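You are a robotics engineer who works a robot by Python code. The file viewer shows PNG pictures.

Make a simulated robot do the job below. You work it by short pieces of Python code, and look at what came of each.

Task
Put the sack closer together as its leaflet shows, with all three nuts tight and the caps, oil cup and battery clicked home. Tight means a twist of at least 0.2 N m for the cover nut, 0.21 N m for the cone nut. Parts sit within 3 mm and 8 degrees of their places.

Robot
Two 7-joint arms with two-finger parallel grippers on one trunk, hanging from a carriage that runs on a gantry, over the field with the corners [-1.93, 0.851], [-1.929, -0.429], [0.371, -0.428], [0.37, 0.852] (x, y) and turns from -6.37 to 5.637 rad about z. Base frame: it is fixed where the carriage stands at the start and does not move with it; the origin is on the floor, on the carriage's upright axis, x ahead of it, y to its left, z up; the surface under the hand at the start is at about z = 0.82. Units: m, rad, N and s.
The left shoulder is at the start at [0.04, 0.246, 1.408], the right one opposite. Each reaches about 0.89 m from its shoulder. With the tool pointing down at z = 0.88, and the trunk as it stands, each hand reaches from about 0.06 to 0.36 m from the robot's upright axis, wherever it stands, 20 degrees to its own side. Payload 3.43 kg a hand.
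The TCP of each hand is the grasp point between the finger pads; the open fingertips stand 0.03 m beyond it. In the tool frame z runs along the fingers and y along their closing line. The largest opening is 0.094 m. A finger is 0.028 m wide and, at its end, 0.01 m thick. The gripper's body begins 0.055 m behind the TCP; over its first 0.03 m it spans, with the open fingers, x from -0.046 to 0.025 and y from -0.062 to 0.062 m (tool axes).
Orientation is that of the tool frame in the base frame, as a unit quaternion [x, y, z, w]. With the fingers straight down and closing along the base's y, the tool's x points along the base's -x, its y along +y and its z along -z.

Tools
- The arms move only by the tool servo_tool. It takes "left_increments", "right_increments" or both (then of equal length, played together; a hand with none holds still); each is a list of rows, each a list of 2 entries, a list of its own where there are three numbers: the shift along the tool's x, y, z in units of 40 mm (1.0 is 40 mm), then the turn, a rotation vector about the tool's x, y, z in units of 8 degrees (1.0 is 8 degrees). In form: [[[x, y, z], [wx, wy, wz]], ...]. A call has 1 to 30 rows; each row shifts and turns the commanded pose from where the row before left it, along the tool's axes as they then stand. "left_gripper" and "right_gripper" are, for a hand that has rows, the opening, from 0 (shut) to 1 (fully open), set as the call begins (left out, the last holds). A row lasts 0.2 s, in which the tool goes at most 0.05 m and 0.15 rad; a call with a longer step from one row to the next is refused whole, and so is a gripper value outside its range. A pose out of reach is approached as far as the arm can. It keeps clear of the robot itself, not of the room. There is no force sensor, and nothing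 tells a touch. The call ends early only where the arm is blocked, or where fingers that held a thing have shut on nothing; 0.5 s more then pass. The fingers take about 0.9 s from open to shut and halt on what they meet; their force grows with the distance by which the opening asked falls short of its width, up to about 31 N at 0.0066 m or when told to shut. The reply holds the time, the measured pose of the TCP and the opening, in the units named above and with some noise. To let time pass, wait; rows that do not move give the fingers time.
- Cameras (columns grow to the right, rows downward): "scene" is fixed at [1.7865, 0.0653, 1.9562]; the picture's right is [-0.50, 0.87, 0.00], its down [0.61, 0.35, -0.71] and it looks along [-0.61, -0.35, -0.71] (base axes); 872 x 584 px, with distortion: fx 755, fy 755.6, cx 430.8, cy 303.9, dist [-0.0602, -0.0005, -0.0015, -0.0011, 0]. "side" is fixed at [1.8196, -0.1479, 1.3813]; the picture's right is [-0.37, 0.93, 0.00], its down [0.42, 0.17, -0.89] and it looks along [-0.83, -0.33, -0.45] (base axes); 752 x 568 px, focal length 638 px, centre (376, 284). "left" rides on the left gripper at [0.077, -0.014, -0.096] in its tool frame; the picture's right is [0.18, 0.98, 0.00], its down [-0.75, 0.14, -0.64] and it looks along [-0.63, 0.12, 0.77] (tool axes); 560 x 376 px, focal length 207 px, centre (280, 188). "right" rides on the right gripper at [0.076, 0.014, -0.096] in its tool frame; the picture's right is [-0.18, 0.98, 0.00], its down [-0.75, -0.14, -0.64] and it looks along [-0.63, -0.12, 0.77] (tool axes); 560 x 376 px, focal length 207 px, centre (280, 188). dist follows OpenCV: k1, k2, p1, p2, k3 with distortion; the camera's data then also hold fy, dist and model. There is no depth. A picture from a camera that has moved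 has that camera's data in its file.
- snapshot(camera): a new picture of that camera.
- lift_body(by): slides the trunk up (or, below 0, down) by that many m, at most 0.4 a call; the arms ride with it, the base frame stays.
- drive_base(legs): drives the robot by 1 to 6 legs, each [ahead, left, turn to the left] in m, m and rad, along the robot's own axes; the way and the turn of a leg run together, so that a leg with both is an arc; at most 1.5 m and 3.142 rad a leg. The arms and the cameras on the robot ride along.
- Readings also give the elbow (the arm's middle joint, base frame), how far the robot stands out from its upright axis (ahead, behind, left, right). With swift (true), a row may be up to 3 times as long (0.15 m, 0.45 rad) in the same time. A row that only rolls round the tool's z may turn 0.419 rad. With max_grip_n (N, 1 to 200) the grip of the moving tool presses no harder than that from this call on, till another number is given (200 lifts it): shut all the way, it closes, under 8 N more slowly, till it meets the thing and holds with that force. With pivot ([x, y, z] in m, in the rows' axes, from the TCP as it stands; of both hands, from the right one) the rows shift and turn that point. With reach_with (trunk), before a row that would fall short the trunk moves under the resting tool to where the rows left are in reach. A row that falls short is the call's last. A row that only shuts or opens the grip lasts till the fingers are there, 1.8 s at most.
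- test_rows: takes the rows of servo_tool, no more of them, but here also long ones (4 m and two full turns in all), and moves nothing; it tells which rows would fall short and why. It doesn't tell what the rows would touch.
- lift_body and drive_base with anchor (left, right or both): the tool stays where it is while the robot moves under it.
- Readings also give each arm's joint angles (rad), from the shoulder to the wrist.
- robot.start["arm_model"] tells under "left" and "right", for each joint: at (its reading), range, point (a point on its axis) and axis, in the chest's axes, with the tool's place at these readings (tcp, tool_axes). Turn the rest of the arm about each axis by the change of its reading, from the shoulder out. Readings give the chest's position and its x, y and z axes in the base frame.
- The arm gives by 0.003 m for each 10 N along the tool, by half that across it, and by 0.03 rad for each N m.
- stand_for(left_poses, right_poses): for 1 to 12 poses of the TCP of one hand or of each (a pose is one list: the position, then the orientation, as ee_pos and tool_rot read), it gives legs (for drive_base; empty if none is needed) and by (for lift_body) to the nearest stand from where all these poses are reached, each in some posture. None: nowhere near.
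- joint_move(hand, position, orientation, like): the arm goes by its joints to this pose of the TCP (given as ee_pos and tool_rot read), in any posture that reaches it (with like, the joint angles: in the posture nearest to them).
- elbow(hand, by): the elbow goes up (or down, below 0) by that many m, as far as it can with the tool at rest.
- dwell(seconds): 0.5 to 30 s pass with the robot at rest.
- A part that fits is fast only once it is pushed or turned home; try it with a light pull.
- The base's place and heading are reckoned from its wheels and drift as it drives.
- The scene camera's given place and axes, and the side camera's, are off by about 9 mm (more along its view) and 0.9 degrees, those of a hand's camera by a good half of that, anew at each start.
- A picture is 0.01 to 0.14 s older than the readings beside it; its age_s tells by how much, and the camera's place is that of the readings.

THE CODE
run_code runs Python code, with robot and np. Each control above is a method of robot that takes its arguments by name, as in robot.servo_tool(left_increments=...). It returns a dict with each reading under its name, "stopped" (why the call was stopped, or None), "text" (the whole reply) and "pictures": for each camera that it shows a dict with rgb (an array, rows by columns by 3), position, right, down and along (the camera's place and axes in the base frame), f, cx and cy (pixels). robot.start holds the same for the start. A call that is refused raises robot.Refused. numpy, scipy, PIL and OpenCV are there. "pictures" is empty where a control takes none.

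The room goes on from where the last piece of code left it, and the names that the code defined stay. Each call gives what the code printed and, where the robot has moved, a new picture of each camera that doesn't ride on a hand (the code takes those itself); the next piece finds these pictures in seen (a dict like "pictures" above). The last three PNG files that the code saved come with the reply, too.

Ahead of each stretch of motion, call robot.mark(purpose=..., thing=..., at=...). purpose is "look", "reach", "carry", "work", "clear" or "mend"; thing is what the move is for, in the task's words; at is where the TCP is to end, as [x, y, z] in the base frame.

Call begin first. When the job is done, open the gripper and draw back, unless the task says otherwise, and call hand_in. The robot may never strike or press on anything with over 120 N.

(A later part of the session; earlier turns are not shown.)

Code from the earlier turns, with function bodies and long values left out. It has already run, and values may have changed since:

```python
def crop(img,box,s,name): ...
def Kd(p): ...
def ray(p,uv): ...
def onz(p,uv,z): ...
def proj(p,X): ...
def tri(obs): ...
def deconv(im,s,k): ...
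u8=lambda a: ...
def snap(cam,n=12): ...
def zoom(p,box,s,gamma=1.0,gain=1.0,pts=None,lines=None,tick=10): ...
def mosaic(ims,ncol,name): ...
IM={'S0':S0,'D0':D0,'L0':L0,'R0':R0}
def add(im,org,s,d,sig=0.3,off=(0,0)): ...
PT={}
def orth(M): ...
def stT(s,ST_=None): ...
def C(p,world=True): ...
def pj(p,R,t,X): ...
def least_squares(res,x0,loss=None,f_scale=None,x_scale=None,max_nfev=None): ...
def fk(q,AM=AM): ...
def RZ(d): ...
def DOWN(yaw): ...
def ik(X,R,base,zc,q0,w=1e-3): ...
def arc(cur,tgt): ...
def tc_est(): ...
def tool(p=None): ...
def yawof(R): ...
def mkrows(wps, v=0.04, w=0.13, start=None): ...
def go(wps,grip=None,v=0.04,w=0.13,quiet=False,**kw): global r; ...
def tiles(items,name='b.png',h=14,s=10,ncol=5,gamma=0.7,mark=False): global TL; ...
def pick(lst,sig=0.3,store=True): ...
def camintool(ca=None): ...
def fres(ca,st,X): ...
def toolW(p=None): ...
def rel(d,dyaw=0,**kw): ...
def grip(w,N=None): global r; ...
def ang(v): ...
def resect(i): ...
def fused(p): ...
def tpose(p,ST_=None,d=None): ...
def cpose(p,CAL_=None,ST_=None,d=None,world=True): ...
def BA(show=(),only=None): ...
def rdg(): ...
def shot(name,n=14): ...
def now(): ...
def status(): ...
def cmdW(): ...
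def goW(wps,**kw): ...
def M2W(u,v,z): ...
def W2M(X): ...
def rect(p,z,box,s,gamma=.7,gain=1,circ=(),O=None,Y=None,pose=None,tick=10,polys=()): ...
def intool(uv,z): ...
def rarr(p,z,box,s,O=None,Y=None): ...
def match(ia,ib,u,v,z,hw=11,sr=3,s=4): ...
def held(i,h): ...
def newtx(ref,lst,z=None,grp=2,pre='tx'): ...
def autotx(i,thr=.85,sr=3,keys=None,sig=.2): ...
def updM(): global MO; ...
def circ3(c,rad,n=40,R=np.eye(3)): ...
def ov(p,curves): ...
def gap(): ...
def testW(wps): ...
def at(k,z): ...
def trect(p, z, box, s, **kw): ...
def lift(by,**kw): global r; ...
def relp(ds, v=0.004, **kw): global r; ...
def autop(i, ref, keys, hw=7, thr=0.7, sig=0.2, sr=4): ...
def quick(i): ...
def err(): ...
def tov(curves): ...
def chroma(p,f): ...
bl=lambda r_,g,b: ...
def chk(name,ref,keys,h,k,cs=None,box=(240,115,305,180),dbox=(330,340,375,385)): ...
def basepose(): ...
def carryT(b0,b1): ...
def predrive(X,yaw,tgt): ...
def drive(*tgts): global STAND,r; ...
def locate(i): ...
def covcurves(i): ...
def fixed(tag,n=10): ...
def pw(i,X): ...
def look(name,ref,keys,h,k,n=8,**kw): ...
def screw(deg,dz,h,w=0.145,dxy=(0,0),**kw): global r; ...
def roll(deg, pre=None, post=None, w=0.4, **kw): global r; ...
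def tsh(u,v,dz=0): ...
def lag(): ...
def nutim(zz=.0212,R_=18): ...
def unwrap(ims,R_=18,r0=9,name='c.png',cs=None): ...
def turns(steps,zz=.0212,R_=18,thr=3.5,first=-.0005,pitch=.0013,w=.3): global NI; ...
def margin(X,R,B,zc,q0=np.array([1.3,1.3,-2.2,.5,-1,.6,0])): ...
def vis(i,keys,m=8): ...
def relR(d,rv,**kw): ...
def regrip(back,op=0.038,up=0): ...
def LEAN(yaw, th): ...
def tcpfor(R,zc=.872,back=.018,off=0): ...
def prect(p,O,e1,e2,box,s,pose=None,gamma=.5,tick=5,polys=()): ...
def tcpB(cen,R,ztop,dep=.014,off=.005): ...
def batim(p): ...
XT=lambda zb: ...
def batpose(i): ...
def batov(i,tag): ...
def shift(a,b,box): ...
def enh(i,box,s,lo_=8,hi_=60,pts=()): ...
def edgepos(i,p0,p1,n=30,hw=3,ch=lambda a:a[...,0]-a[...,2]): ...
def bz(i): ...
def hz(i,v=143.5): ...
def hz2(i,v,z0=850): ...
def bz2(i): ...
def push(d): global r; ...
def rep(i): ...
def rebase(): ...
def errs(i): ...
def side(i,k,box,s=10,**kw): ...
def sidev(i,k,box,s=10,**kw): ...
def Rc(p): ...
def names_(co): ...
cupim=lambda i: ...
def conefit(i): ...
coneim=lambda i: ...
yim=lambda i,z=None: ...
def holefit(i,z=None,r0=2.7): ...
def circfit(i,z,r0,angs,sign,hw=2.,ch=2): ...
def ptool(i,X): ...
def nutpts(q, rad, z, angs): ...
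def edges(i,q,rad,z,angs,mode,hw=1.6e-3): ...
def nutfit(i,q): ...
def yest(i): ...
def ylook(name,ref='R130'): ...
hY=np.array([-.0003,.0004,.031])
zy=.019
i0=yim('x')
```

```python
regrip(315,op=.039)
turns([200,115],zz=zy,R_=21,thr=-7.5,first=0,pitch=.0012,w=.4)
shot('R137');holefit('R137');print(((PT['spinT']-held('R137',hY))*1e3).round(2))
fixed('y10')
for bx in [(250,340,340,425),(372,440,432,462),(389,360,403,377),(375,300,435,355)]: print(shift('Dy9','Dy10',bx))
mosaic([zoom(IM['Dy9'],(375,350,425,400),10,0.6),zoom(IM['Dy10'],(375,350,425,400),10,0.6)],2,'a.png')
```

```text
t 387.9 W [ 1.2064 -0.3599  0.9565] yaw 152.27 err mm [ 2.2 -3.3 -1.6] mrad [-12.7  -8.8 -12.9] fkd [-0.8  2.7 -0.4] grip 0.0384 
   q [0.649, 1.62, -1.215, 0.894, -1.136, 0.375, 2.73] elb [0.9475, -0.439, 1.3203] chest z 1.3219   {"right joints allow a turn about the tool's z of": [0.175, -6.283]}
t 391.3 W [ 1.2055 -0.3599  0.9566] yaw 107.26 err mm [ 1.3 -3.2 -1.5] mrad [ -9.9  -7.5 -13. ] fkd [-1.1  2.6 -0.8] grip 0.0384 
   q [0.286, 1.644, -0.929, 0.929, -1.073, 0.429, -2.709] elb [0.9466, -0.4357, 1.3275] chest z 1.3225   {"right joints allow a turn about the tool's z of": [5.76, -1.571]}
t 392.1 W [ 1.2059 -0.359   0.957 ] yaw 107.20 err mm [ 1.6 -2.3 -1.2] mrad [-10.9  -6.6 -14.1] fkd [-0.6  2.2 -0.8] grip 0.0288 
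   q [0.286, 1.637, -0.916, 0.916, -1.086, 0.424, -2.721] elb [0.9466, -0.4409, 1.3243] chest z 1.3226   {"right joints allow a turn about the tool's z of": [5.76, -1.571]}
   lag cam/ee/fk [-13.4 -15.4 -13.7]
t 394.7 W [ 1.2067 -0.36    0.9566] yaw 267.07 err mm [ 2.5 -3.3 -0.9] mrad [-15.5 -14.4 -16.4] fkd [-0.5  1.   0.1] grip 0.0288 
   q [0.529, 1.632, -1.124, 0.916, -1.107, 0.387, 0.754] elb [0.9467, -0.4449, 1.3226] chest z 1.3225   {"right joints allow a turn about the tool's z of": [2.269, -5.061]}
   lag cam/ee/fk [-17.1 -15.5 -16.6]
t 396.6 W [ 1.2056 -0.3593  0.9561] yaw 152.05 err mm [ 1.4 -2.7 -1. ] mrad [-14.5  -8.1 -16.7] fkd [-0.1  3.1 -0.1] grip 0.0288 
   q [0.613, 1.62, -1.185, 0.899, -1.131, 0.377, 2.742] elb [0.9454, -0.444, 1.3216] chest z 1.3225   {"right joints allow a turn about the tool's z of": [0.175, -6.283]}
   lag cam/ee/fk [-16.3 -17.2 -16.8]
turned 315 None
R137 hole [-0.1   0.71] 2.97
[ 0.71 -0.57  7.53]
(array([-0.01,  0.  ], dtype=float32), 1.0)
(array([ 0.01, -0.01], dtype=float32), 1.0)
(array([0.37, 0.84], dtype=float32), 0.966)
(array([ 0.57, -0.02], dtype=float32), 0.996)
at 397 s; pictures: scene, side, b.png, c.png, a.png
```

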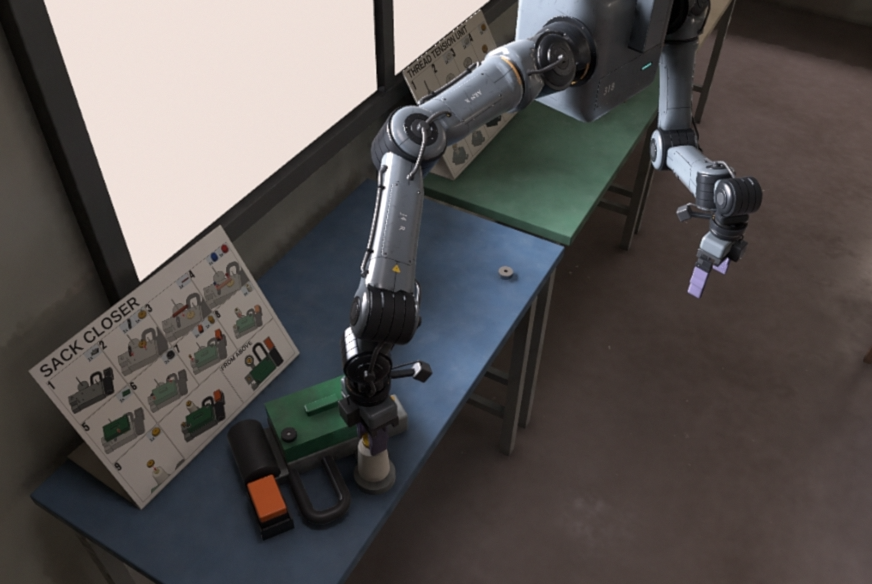

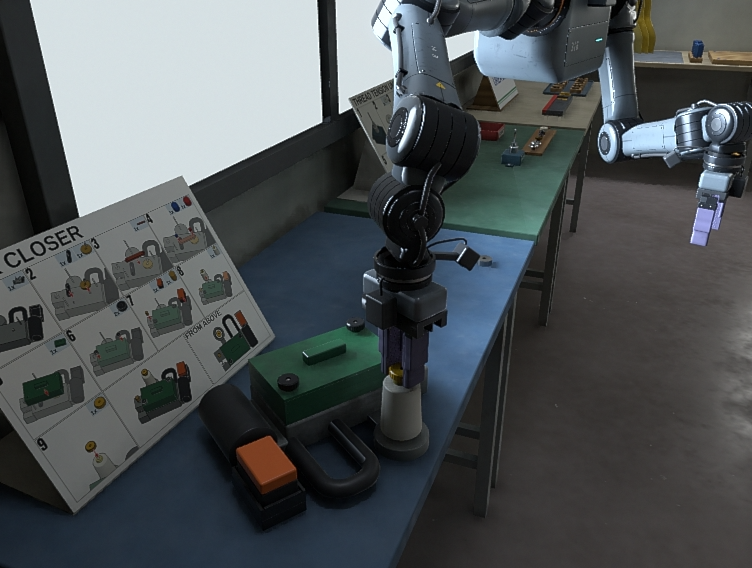

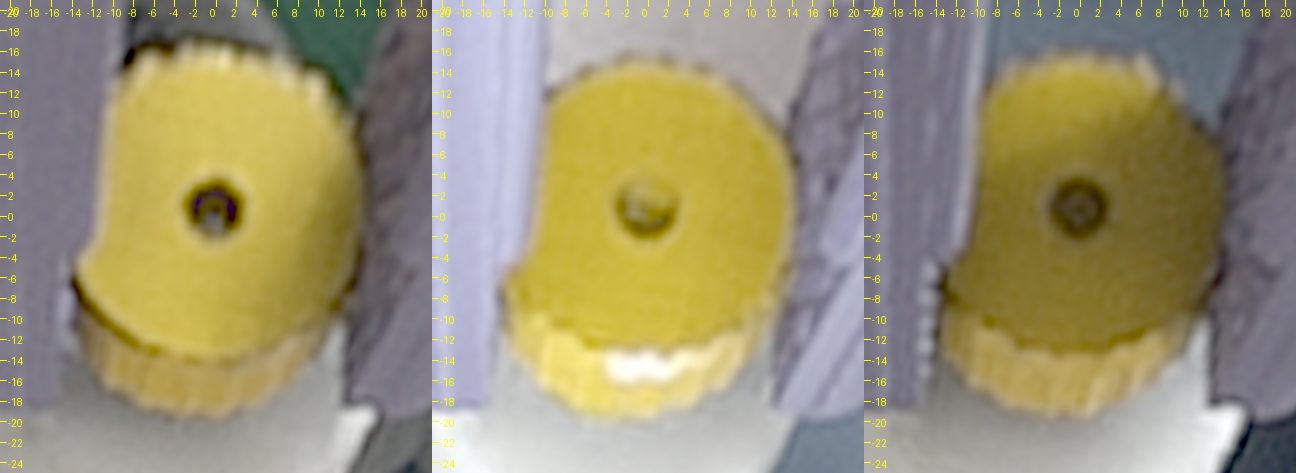

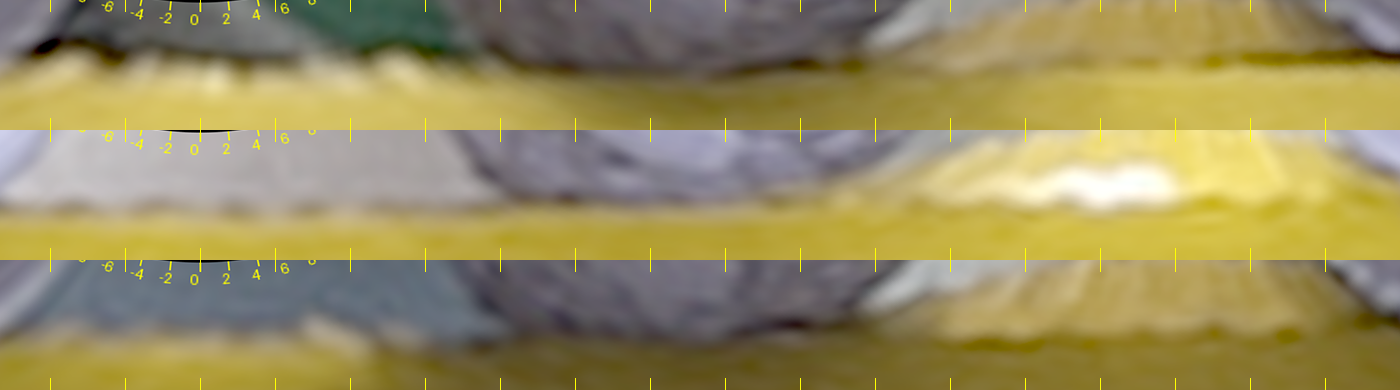

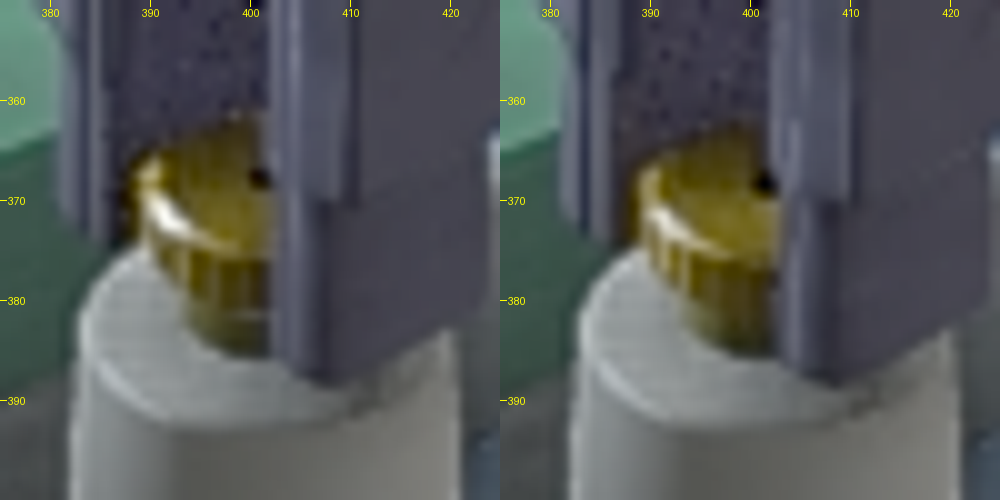

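```python
regrip(315,op=.039)
turns([80,60,60,60,55],zz=zy,R_=21,thr=-8,first=0,pitch=.0011,w=.3)
fixed('y11')
for bx in [(250,340,340,425),(372,440,432,462),(230,430,310,520)]: print(shift('Dy10','Dy11',bx))
```

```text
t 397.5 W [ 1.2078 -0.3594  0.9555] yaw 151.93 err mm [ 3.6 -2.8 -1.6] mrad [-15.8  -8.6 -18.8] fkd [-1.9  1.5 -0.3] grip 0.0387 
   q [0.613, 1.614, -1.182, 0.885, -1.136, 0.375, 2.735] elb [0.9481, -0.4394, 1.3168] chest z 1.3225   {"right joints allow a turn about the tool's z of": [0.175, -6.283]}
t 400.9 W [ 1.2068 -0.36    0.9552] yaw 107.20 err mm [ 2.6 -3.4 -1.9] mrad [ -9.9  -6.8 -14.2] fkd [-0.7  0.9 -0.8] grip 0.0387 
   q [0.209, 1.651, -0.871, 0.934, -1.058, 0.445, -2.695] elb [0.9442, -0.4412, 1.3293] chest z 1.3204   {"right joints allow a turn about the tool's z of": [5.76, -1.571]}
t 401.7 W [ 1.2072 -0.3603  0.9553] yaw 107.15 err mm [ 3.  -3.7 -1.8] mrad [-10.1  -8.7 -15. ] fkd [ 0.3  0.5 -0. ] grip 0.0289 
   q [0.209, 1.653, -0.873, 0.935, -1.054, 0.443, -2.691] elb [0.9442, -0.4412, 1.3293] chest z 1.3204   {"right joints allow a turn about the tool's z of": [5.76, -1.571]}
   lag cam/ee/fk [-13.7 -15.4 -16. ]
t 403.5 W [ 1.2073 -0.3599  0.955 ] yaw 27.09 err mm [ 3.  -3.3 -1.9] mrad [ -9.6 -11.4 -16. ] fkd [ 0.6 -0.5  1. ] grip 0.0285 
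   q [0.358, 1.641, -0.983, 0.922, -1.086, 0.415, -1.323] elb [0.9468, -0.4418, 1.3254] chest z 1.3204   {"right joints allow a turn about the tool's z of": [4.363, -2.967]}
   lag cam/ee/fk [-16.  -15.7 -16.2]
t 405.0 W [ 1.2074 -0.3597  0.9552] yaw 327.25 err mm [ 3.1 -3.1 -1.5] mrad [-11.7 -11.4 -13.2] fkd [ 0.3 -0.3  0.2] grip 0.0285 
   q [0.44, 1.635, -1.047, 0.916, -1.1, 0.401, -0.29] elb [0.9444, -0.4407, 1.3217] chest z 1.3204   {"right joints allow a turn about the tool's z of": [3.316, -4.014]}
   lag cam/ee/fk [-13.  -12.4 -14.1]
t 406.5 W [ 1.2076 -0.3605  0.9548] yaw 267.76 err mm [ 3.3 -3.9 -1.7] mrad [-8.4 -9.3 -4.3] fkd [-0.2  0.5  0.2] grip 0.0287 
   q [0.506, 1.63, -1.101, 0.908, -1.11, 0.396, 0.737] elb [0.9457, -0.4397, 1.3221] chest z 1.3204   {"right joints allow a turn about the tool's z of": [2.269, -5.061]}
   lag cam/ee/fk [-3.5 -4.2 -5.1]
turned 200 None
(array([-0.01,  0.05], dtype=float32), 0.998)
(array([-0.41, -0.24], dtype=float32), 0.986)
(array([ 0.01, -0.02], dtype=float32), 1.0)
at 406 s; pictures: scene, side, b.png, c.png
```

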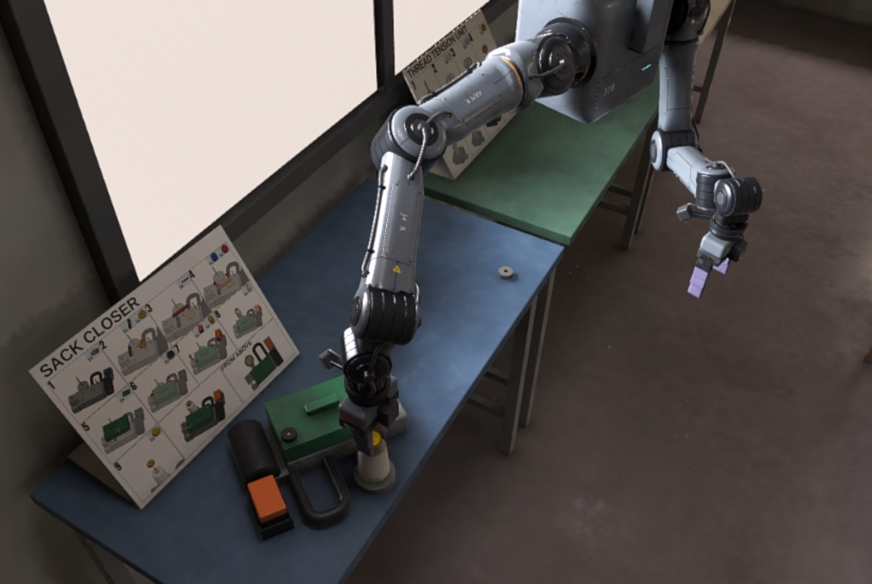

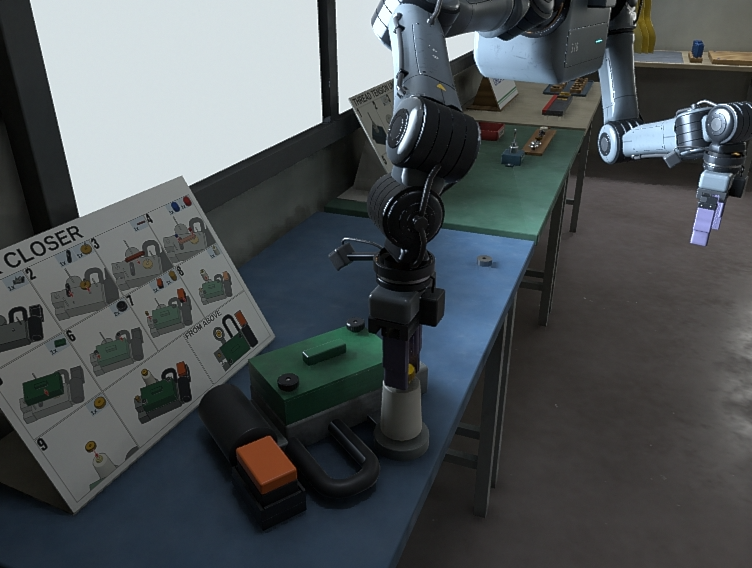

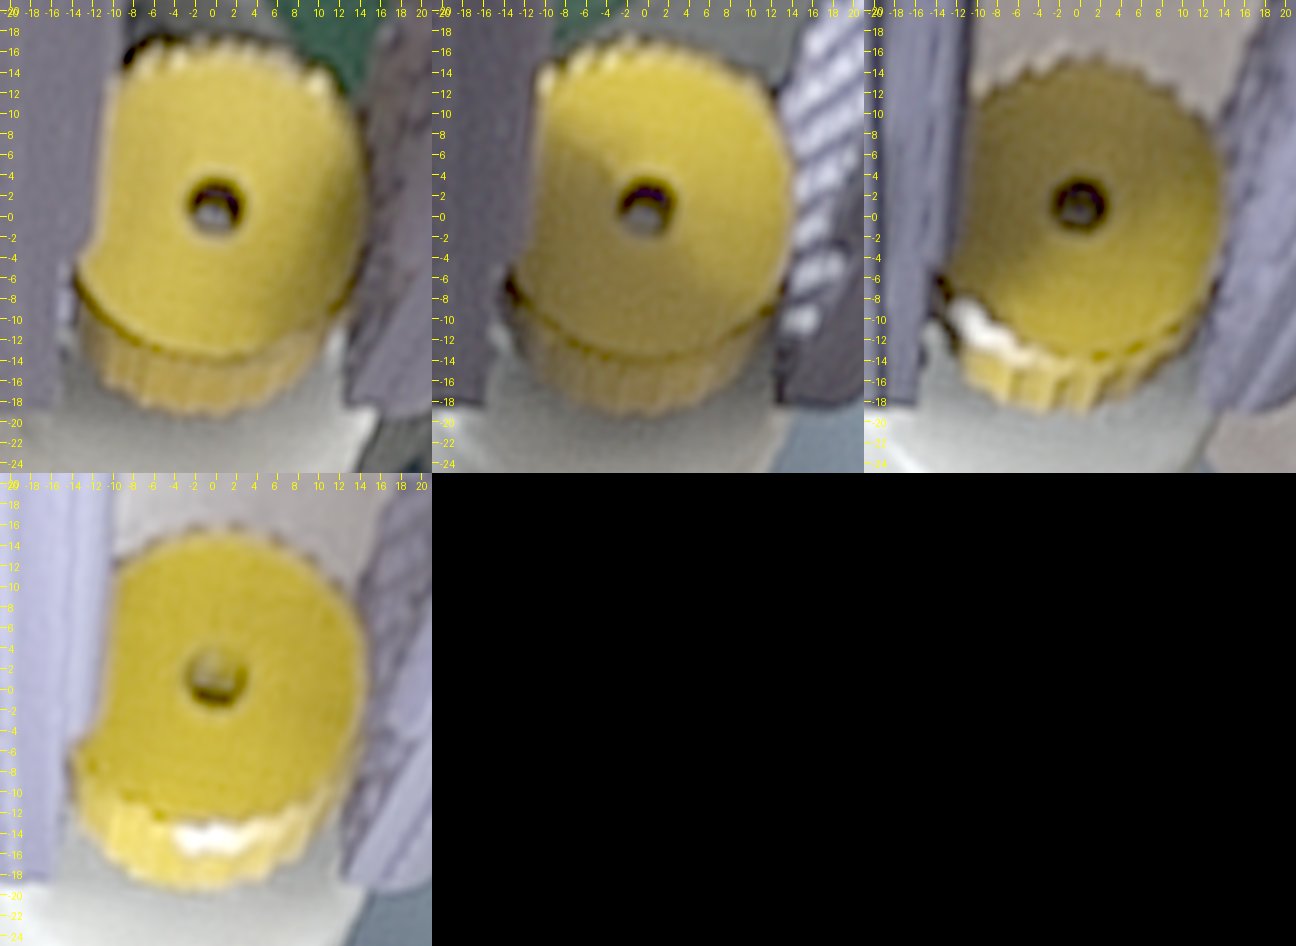

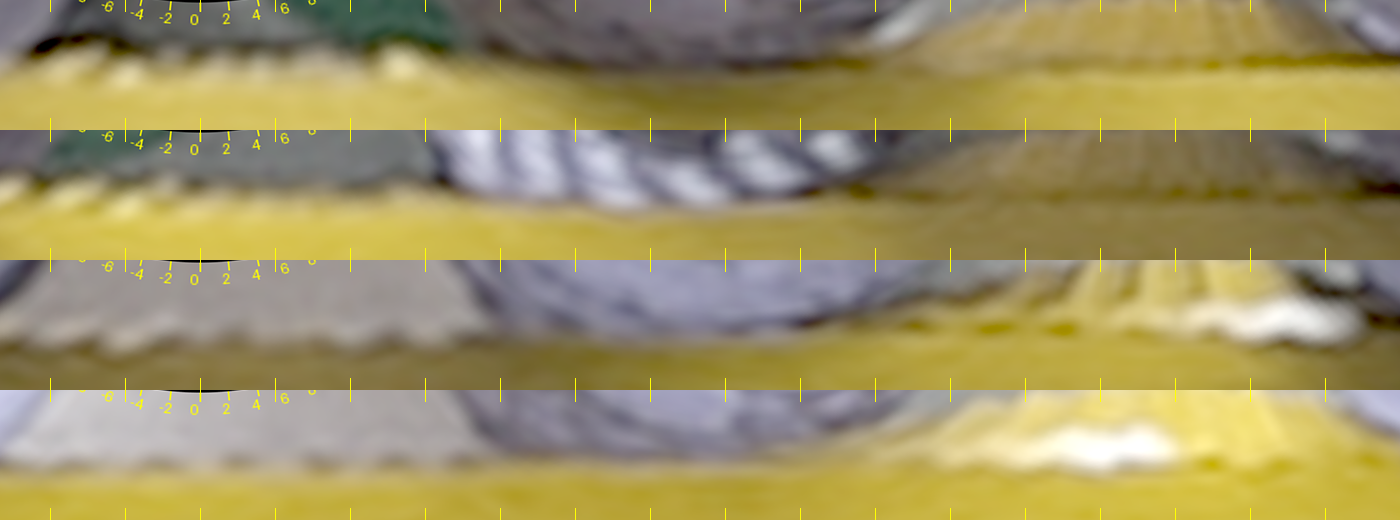

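```python
turns([15,15],zz=zy,R_=21,thr=50,first=0,pitch=0,w=.15)
fixed('y12')
for bx in [(250,340,340,425),(372,440,432,462),(230,430,310,520)]: print(shift('Dy11','Dy12',bx))
print(bz('Dy12')[0])
```

```text
lag cam/ee/fk [-3.5 -4.2 -5.1]
t 407.5 W [ 1.2066 -0.3606  0.9552] yaw 253.46 err mm [ 2.4 -4.  -1.3] mrad [ -9.2 -10.4   7.8] fkd [ 0.7  0.5 -1.2] grip 0.0287 
   q [0.518, 1.632, -1.117, 0.913, -1.105, 0.398, 0.991] elb [0.9444, -0.4424, 1.3219] chest z 1.3204   {"right joints allow a turn about the tool's z of": [1.92, -5.411]}
   lag cam/ee/fk [8.6 7.8 7. ]
t 408.8 W [ 1.2071 -0.36    0.9553] yaw 237.85 err mm [ 2.8 -3.4 -1.2] mrad [ -9.  -13.   -2.8] fkd [ 0.   1.6 -1.1] grip 0.0297 
   q [0.536, 1.634, -1.133, 0.92, -1.101, 0.394, 1.267] elb [0.9446, -0.4415, 1.3215] chest z 1.3204   {"right joints allow a turn about the tool's z of": [1.745, -5.585]}
   lag cam/ee/fk [-2.7 -4.  -1.9]
turned 30 None
(array([ 0.02, -0.06], dtype=float32), 0.998)
(array([0.13, 0.06], dtype=float32), 0.998)
(array([-0.01,  0.02], dtype=float32), 1.0)
0.92
at 409 s; pictures: scene, side, b.png, c.png
```

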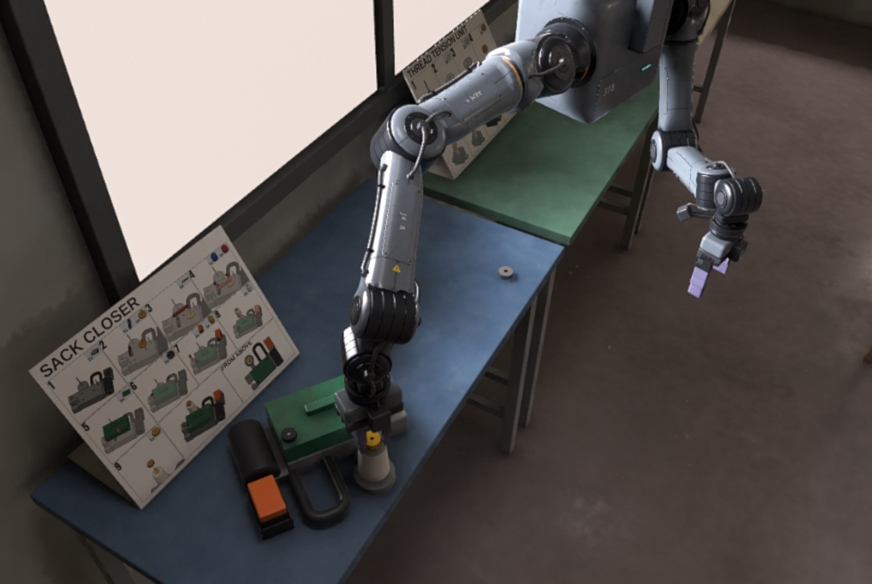

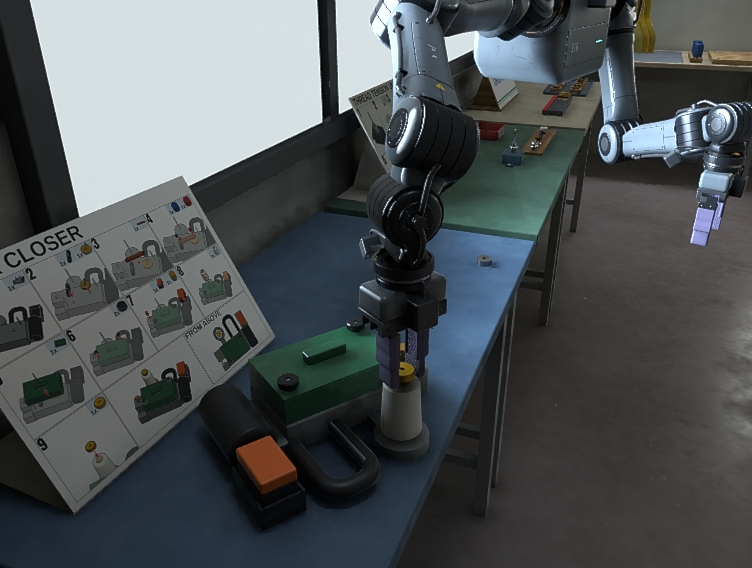

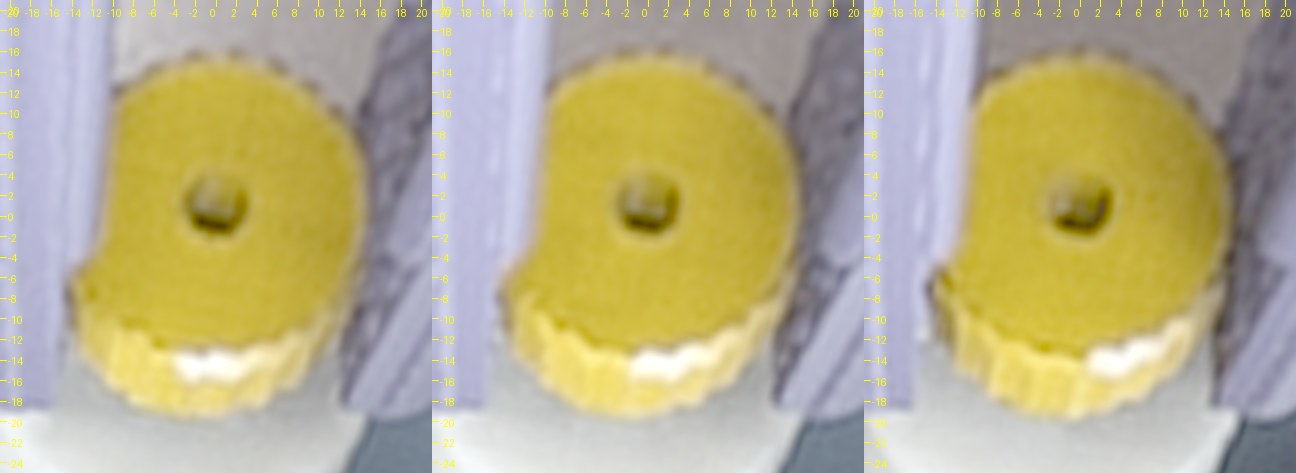

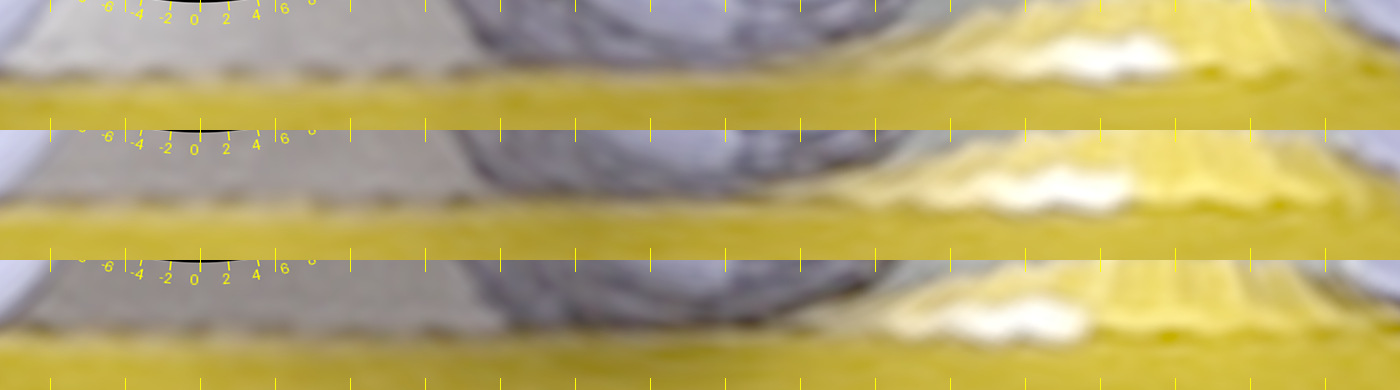

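```python
robot.mark(purpose='clear',thing='cone nut',at=[1.11,-0.28,1.10])
grip(.055)
c0,R0_=cmdW()
goW([(c0+np.array([0,0,.05]),R0_),(np.array([1.11,-0.28,1.10]),R0_)],v=.03,grip=.094)
fixed('end');shot('R138')
print(bz('Dend')[0])
for nm,bx in dict(cover=(250,340,340,425),plate=(372,440,432,462),battery=(230,430,310,520),cone=(380,412,424,442),oil=(394,338,416,360),nut2=(274,370,302,394),nut1=(344,316,368,334)).items():
    try: print(nm,shift('Dk5','Dend',bx))
    except Exception as e_: print(nm,'n/a')
mosaic([zoom(IM['Dend'],(185,300,445,540),5,0.6,tick=50)],1,'a.png')
mosaic([zoom(IM['Send'],(215,355,425,550),6,0.6,tick=50)],1,'b.png')
zoom(IM['Dend'],(0,170,285,520),4,0.6,tick=50).save('c.png')
print([k for k in IM if k[0] in 'SD'])
```

```text
t 409.5 W [ 1.2065 -0.3601  0.9554] yaw 237.29 err mm [ 2.2 -3.5 -1. ] mrad [ -9.1 -11.9 -12.6] fkd [ 1.3 -0.6 -0.7] grip 0.0545 
   q [0.536, 1.635, -1.134, 0.918, -1.103, 0.394, 1.274] elb [0.9446, -0.4415, 1.3215] chest z 1.3204   {"right joints allow a turn about the tool's z of": [1.745, -5.585]}
t 411.6 W [ 1.1123 -0.2803  1.0959] yaw 237.34 err mm [ 2.3 -0.3 -4.1] mrad [ -9.8 -12.6 -11.7] fkd [1.2 0.9 0.5] grip 0.0936 
   q [0.421, 1.993, -0.815, 1.567, -1.211, 0.382, 1.696] elb [0.9097, -0.4801, 1.4398] chest z 1.3219   {"right joints allow a turn about the tool's z of": [1.396, -5.411]}
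0.91
cover (array([-0.02, -0.01], dtype=float32), 0.997)
plate (array([-0.19, -0.14], dtype=float32), 0.939)
battery (array([-0.06,  0.01], dtype=float32), 1.0)
cone (array([ 0.07, -0.26], dtype=float32), 0.973)
oil (array([-0.02,  0.15], dtype=float32), 0.99)
nut2 (array([0.02, 0.05], dtype=float32), 1.0)
nut1 (array([ 0.69, -0.07], dtype=float32), 0.856)
['S0', 'D0', 'S1', 'D1', 'Sx', 'Dx', 'S2', 'D2', 'Sn1', 'Dn1', 'Sn2', 'Dn2', 'Sb1', 'Db1', 'Sb2', 'Db2', 'Sb3', 'Db3', 'Sb4', 'Db4', 'Sb5', 'Db5', 'Sb6', 'Db6', 'Sb7', 'Db7', 'Sb8', 'Db8', 'Sb9', 'Db9', 'Sb10', 'Db10', 'Sb11', 'Db11', 'Sb12', 'Db12', 'Sb13', 'Db13', 'Sb14', 'Db14', 'Sb15', 'Db15', 'Sb16', 'Db16', 'Sb17', 'Db17', 'Sb18', 'Db18', 'Sb19', 'Db19', 'Sb20', 'Db20', 'Sc0', 'Dc0', 'Sc1', 'Dc1', 'Sc3', 'Dc3', 'Sc4', 'Dc4', 'Sc5', 'Dc5', 'Sc6', 'Dc6', 'Sc7', 'Dc7', 'Sc8', 'Dc8', 'Sc9', 'Dc9', 'Sn3', 'Dn3', 'So1', 'Do1', 'Sn4', 'Dn4', 'Sk1', 'Dk1', 'Sk2', 'Dk2', 'Sk3', 'Dk3', 'Sk4', 'Dk4', 'Sk5', 'Dk5', 'Sy0', 'Dy0', 'Sy1', 'Dy1', 'Sy2', 'Dy2', 'Sy3', 'Dy3', 'Sy4', 'Dy4', 'Sy5', 'Dy5', 'Sy6', 'Dy6', 'Sy7', 'Dy7', 'Sy8', 'Dy8', 'Sy9', 'Dy9', 'Sy10', 'Dy10', 'Sy11', 'Dy11', 'Sy12', 'Dy12', 'Send', 'Dend']
at 412 s; pictures: scene, side, a.png, b.png, c.png
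```

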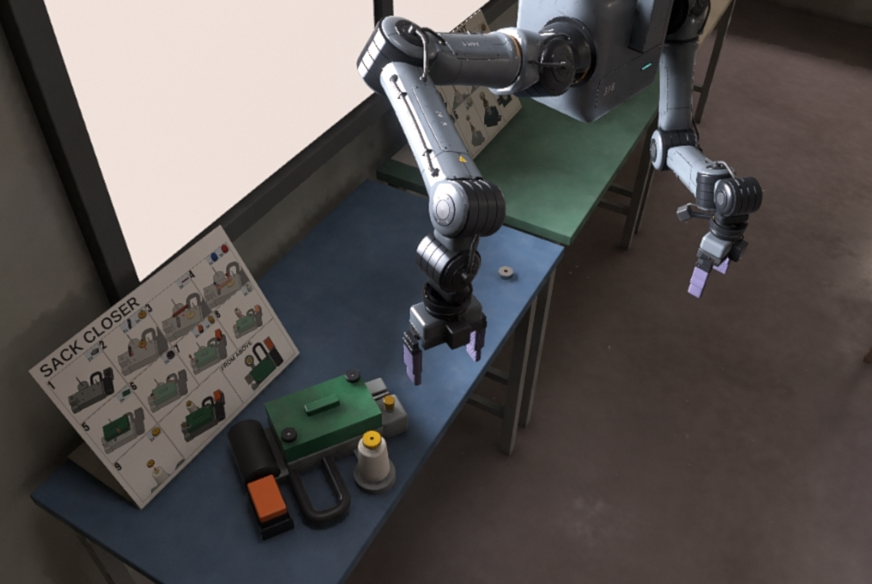

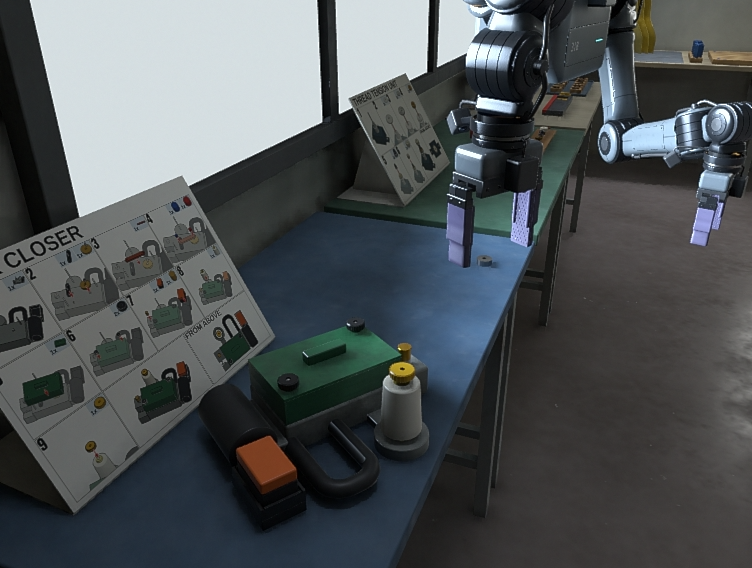

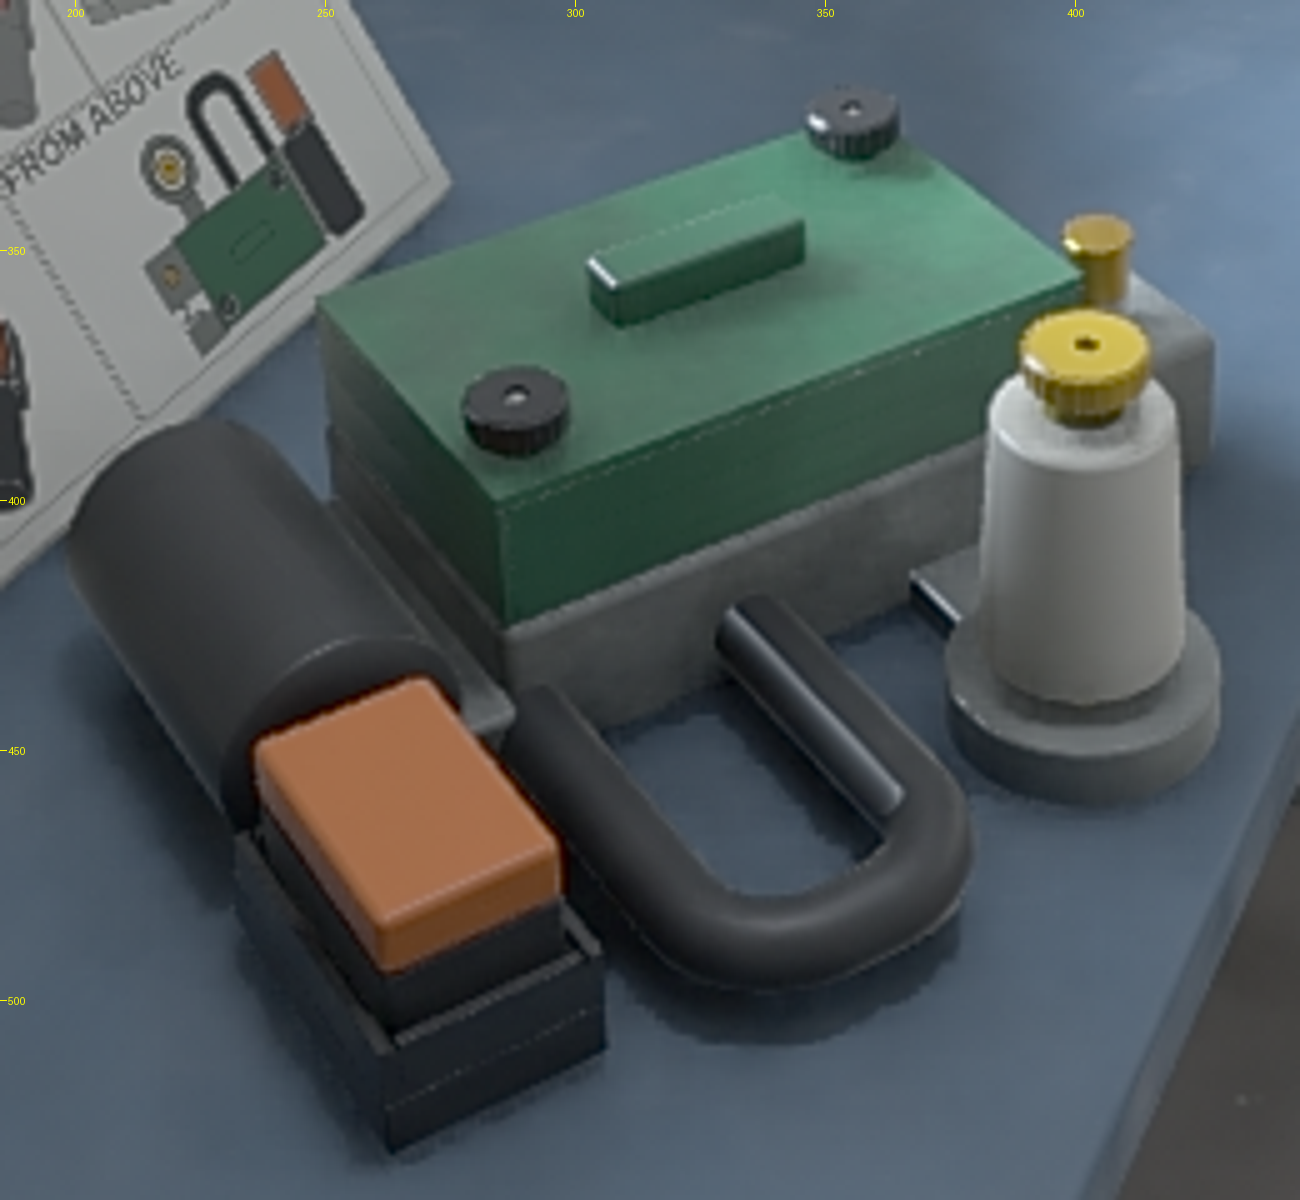

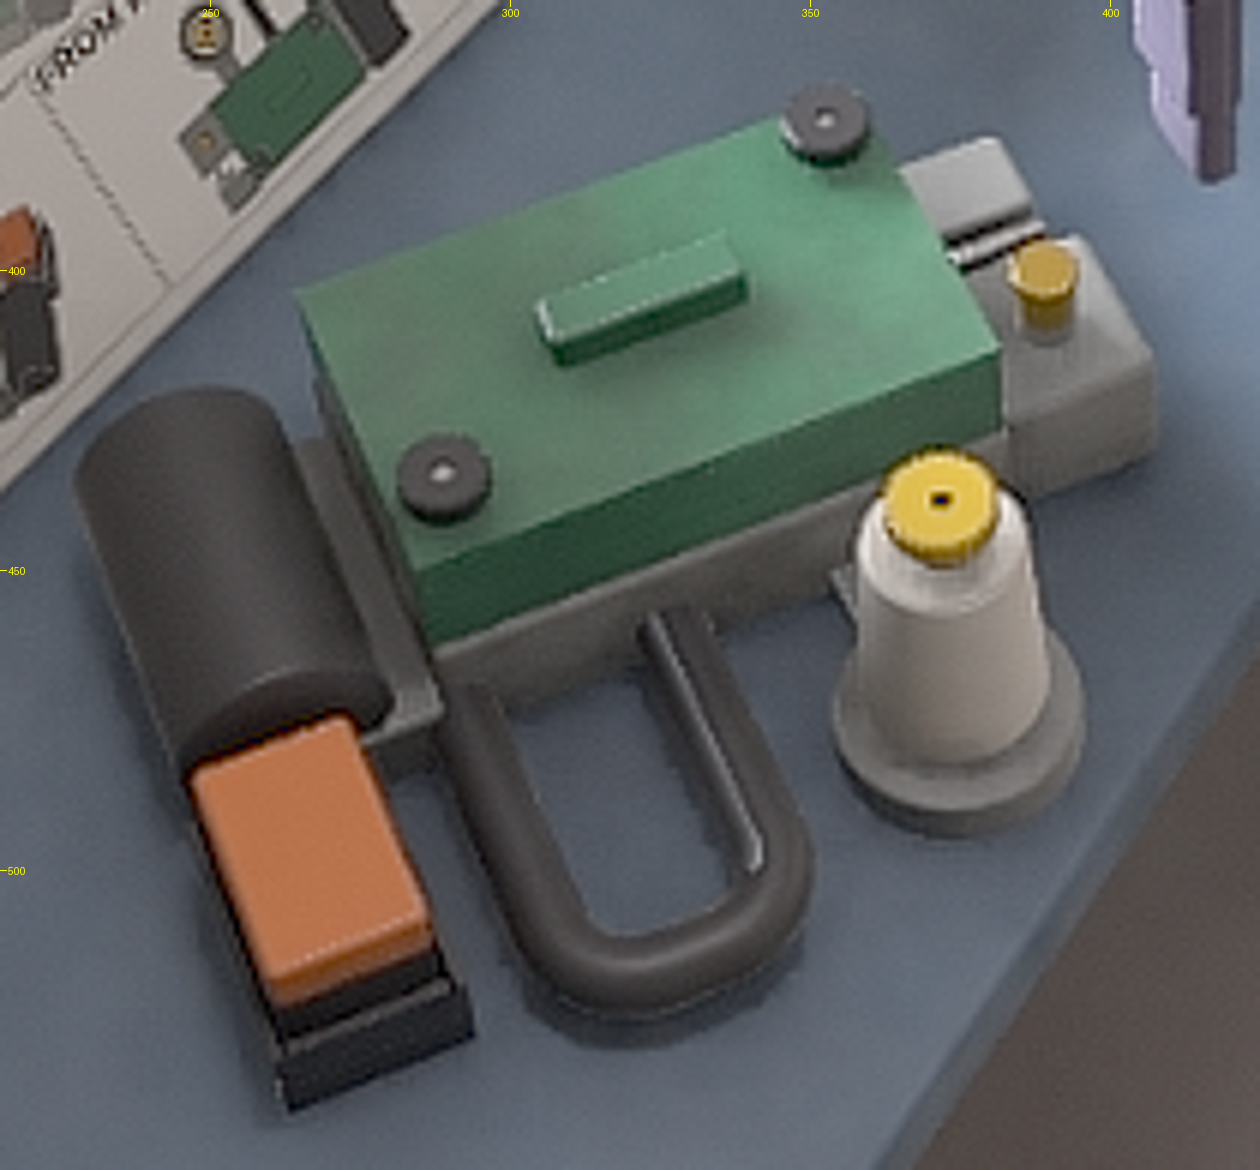

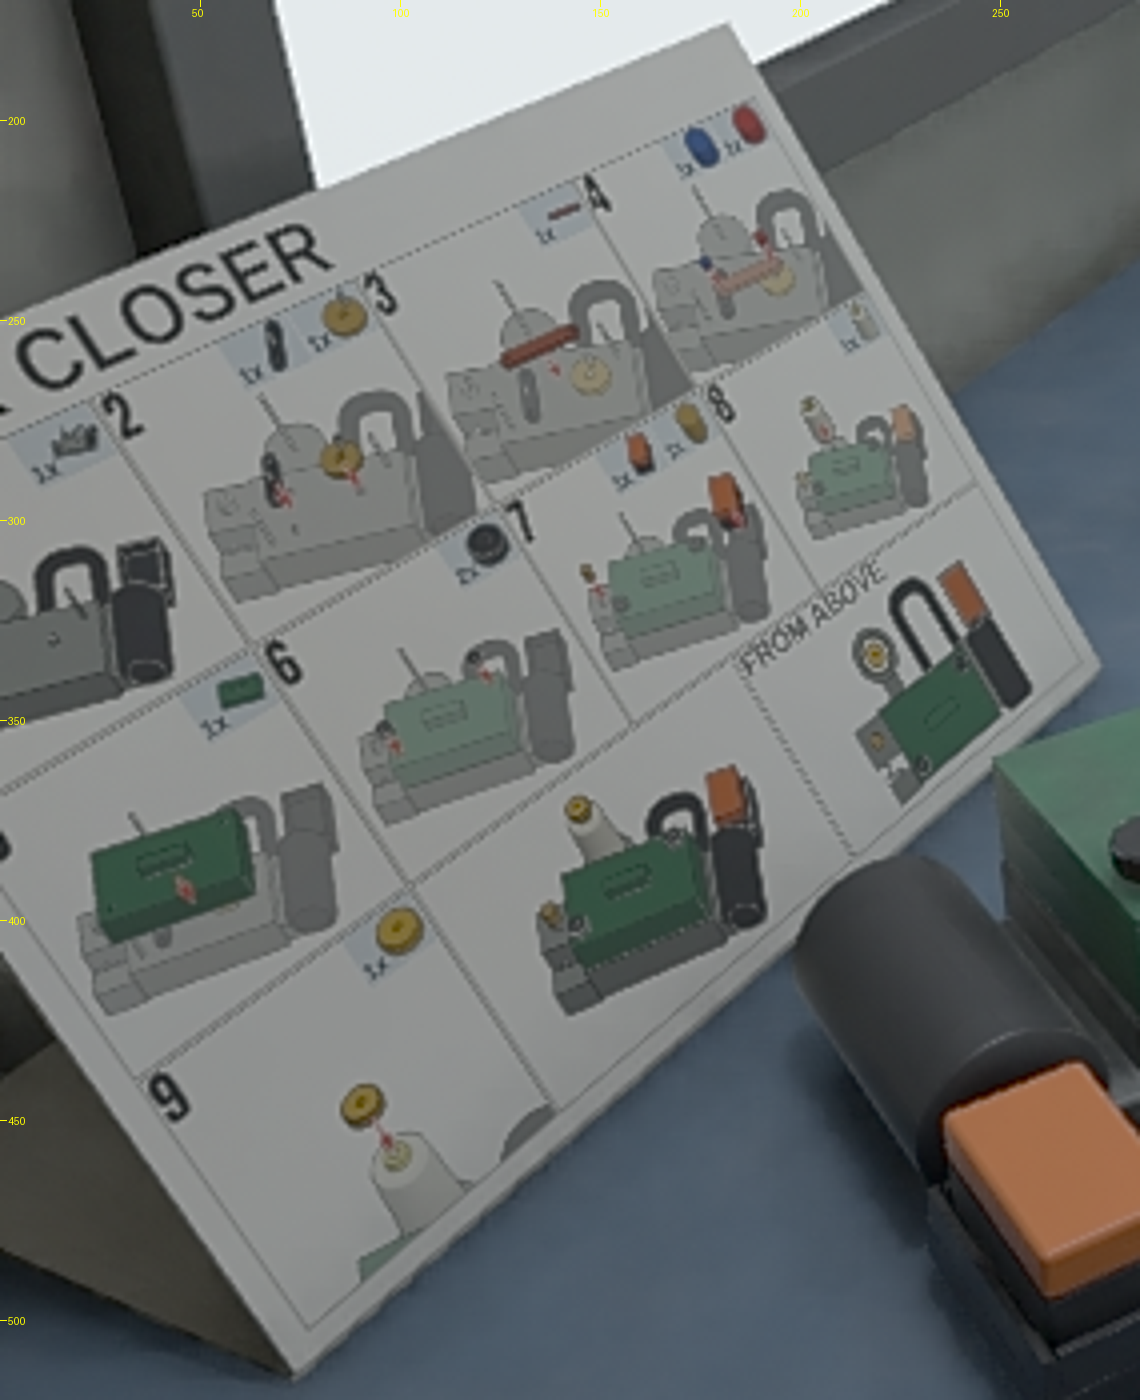

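Request:
hand_in()

```text
Handed in.
```

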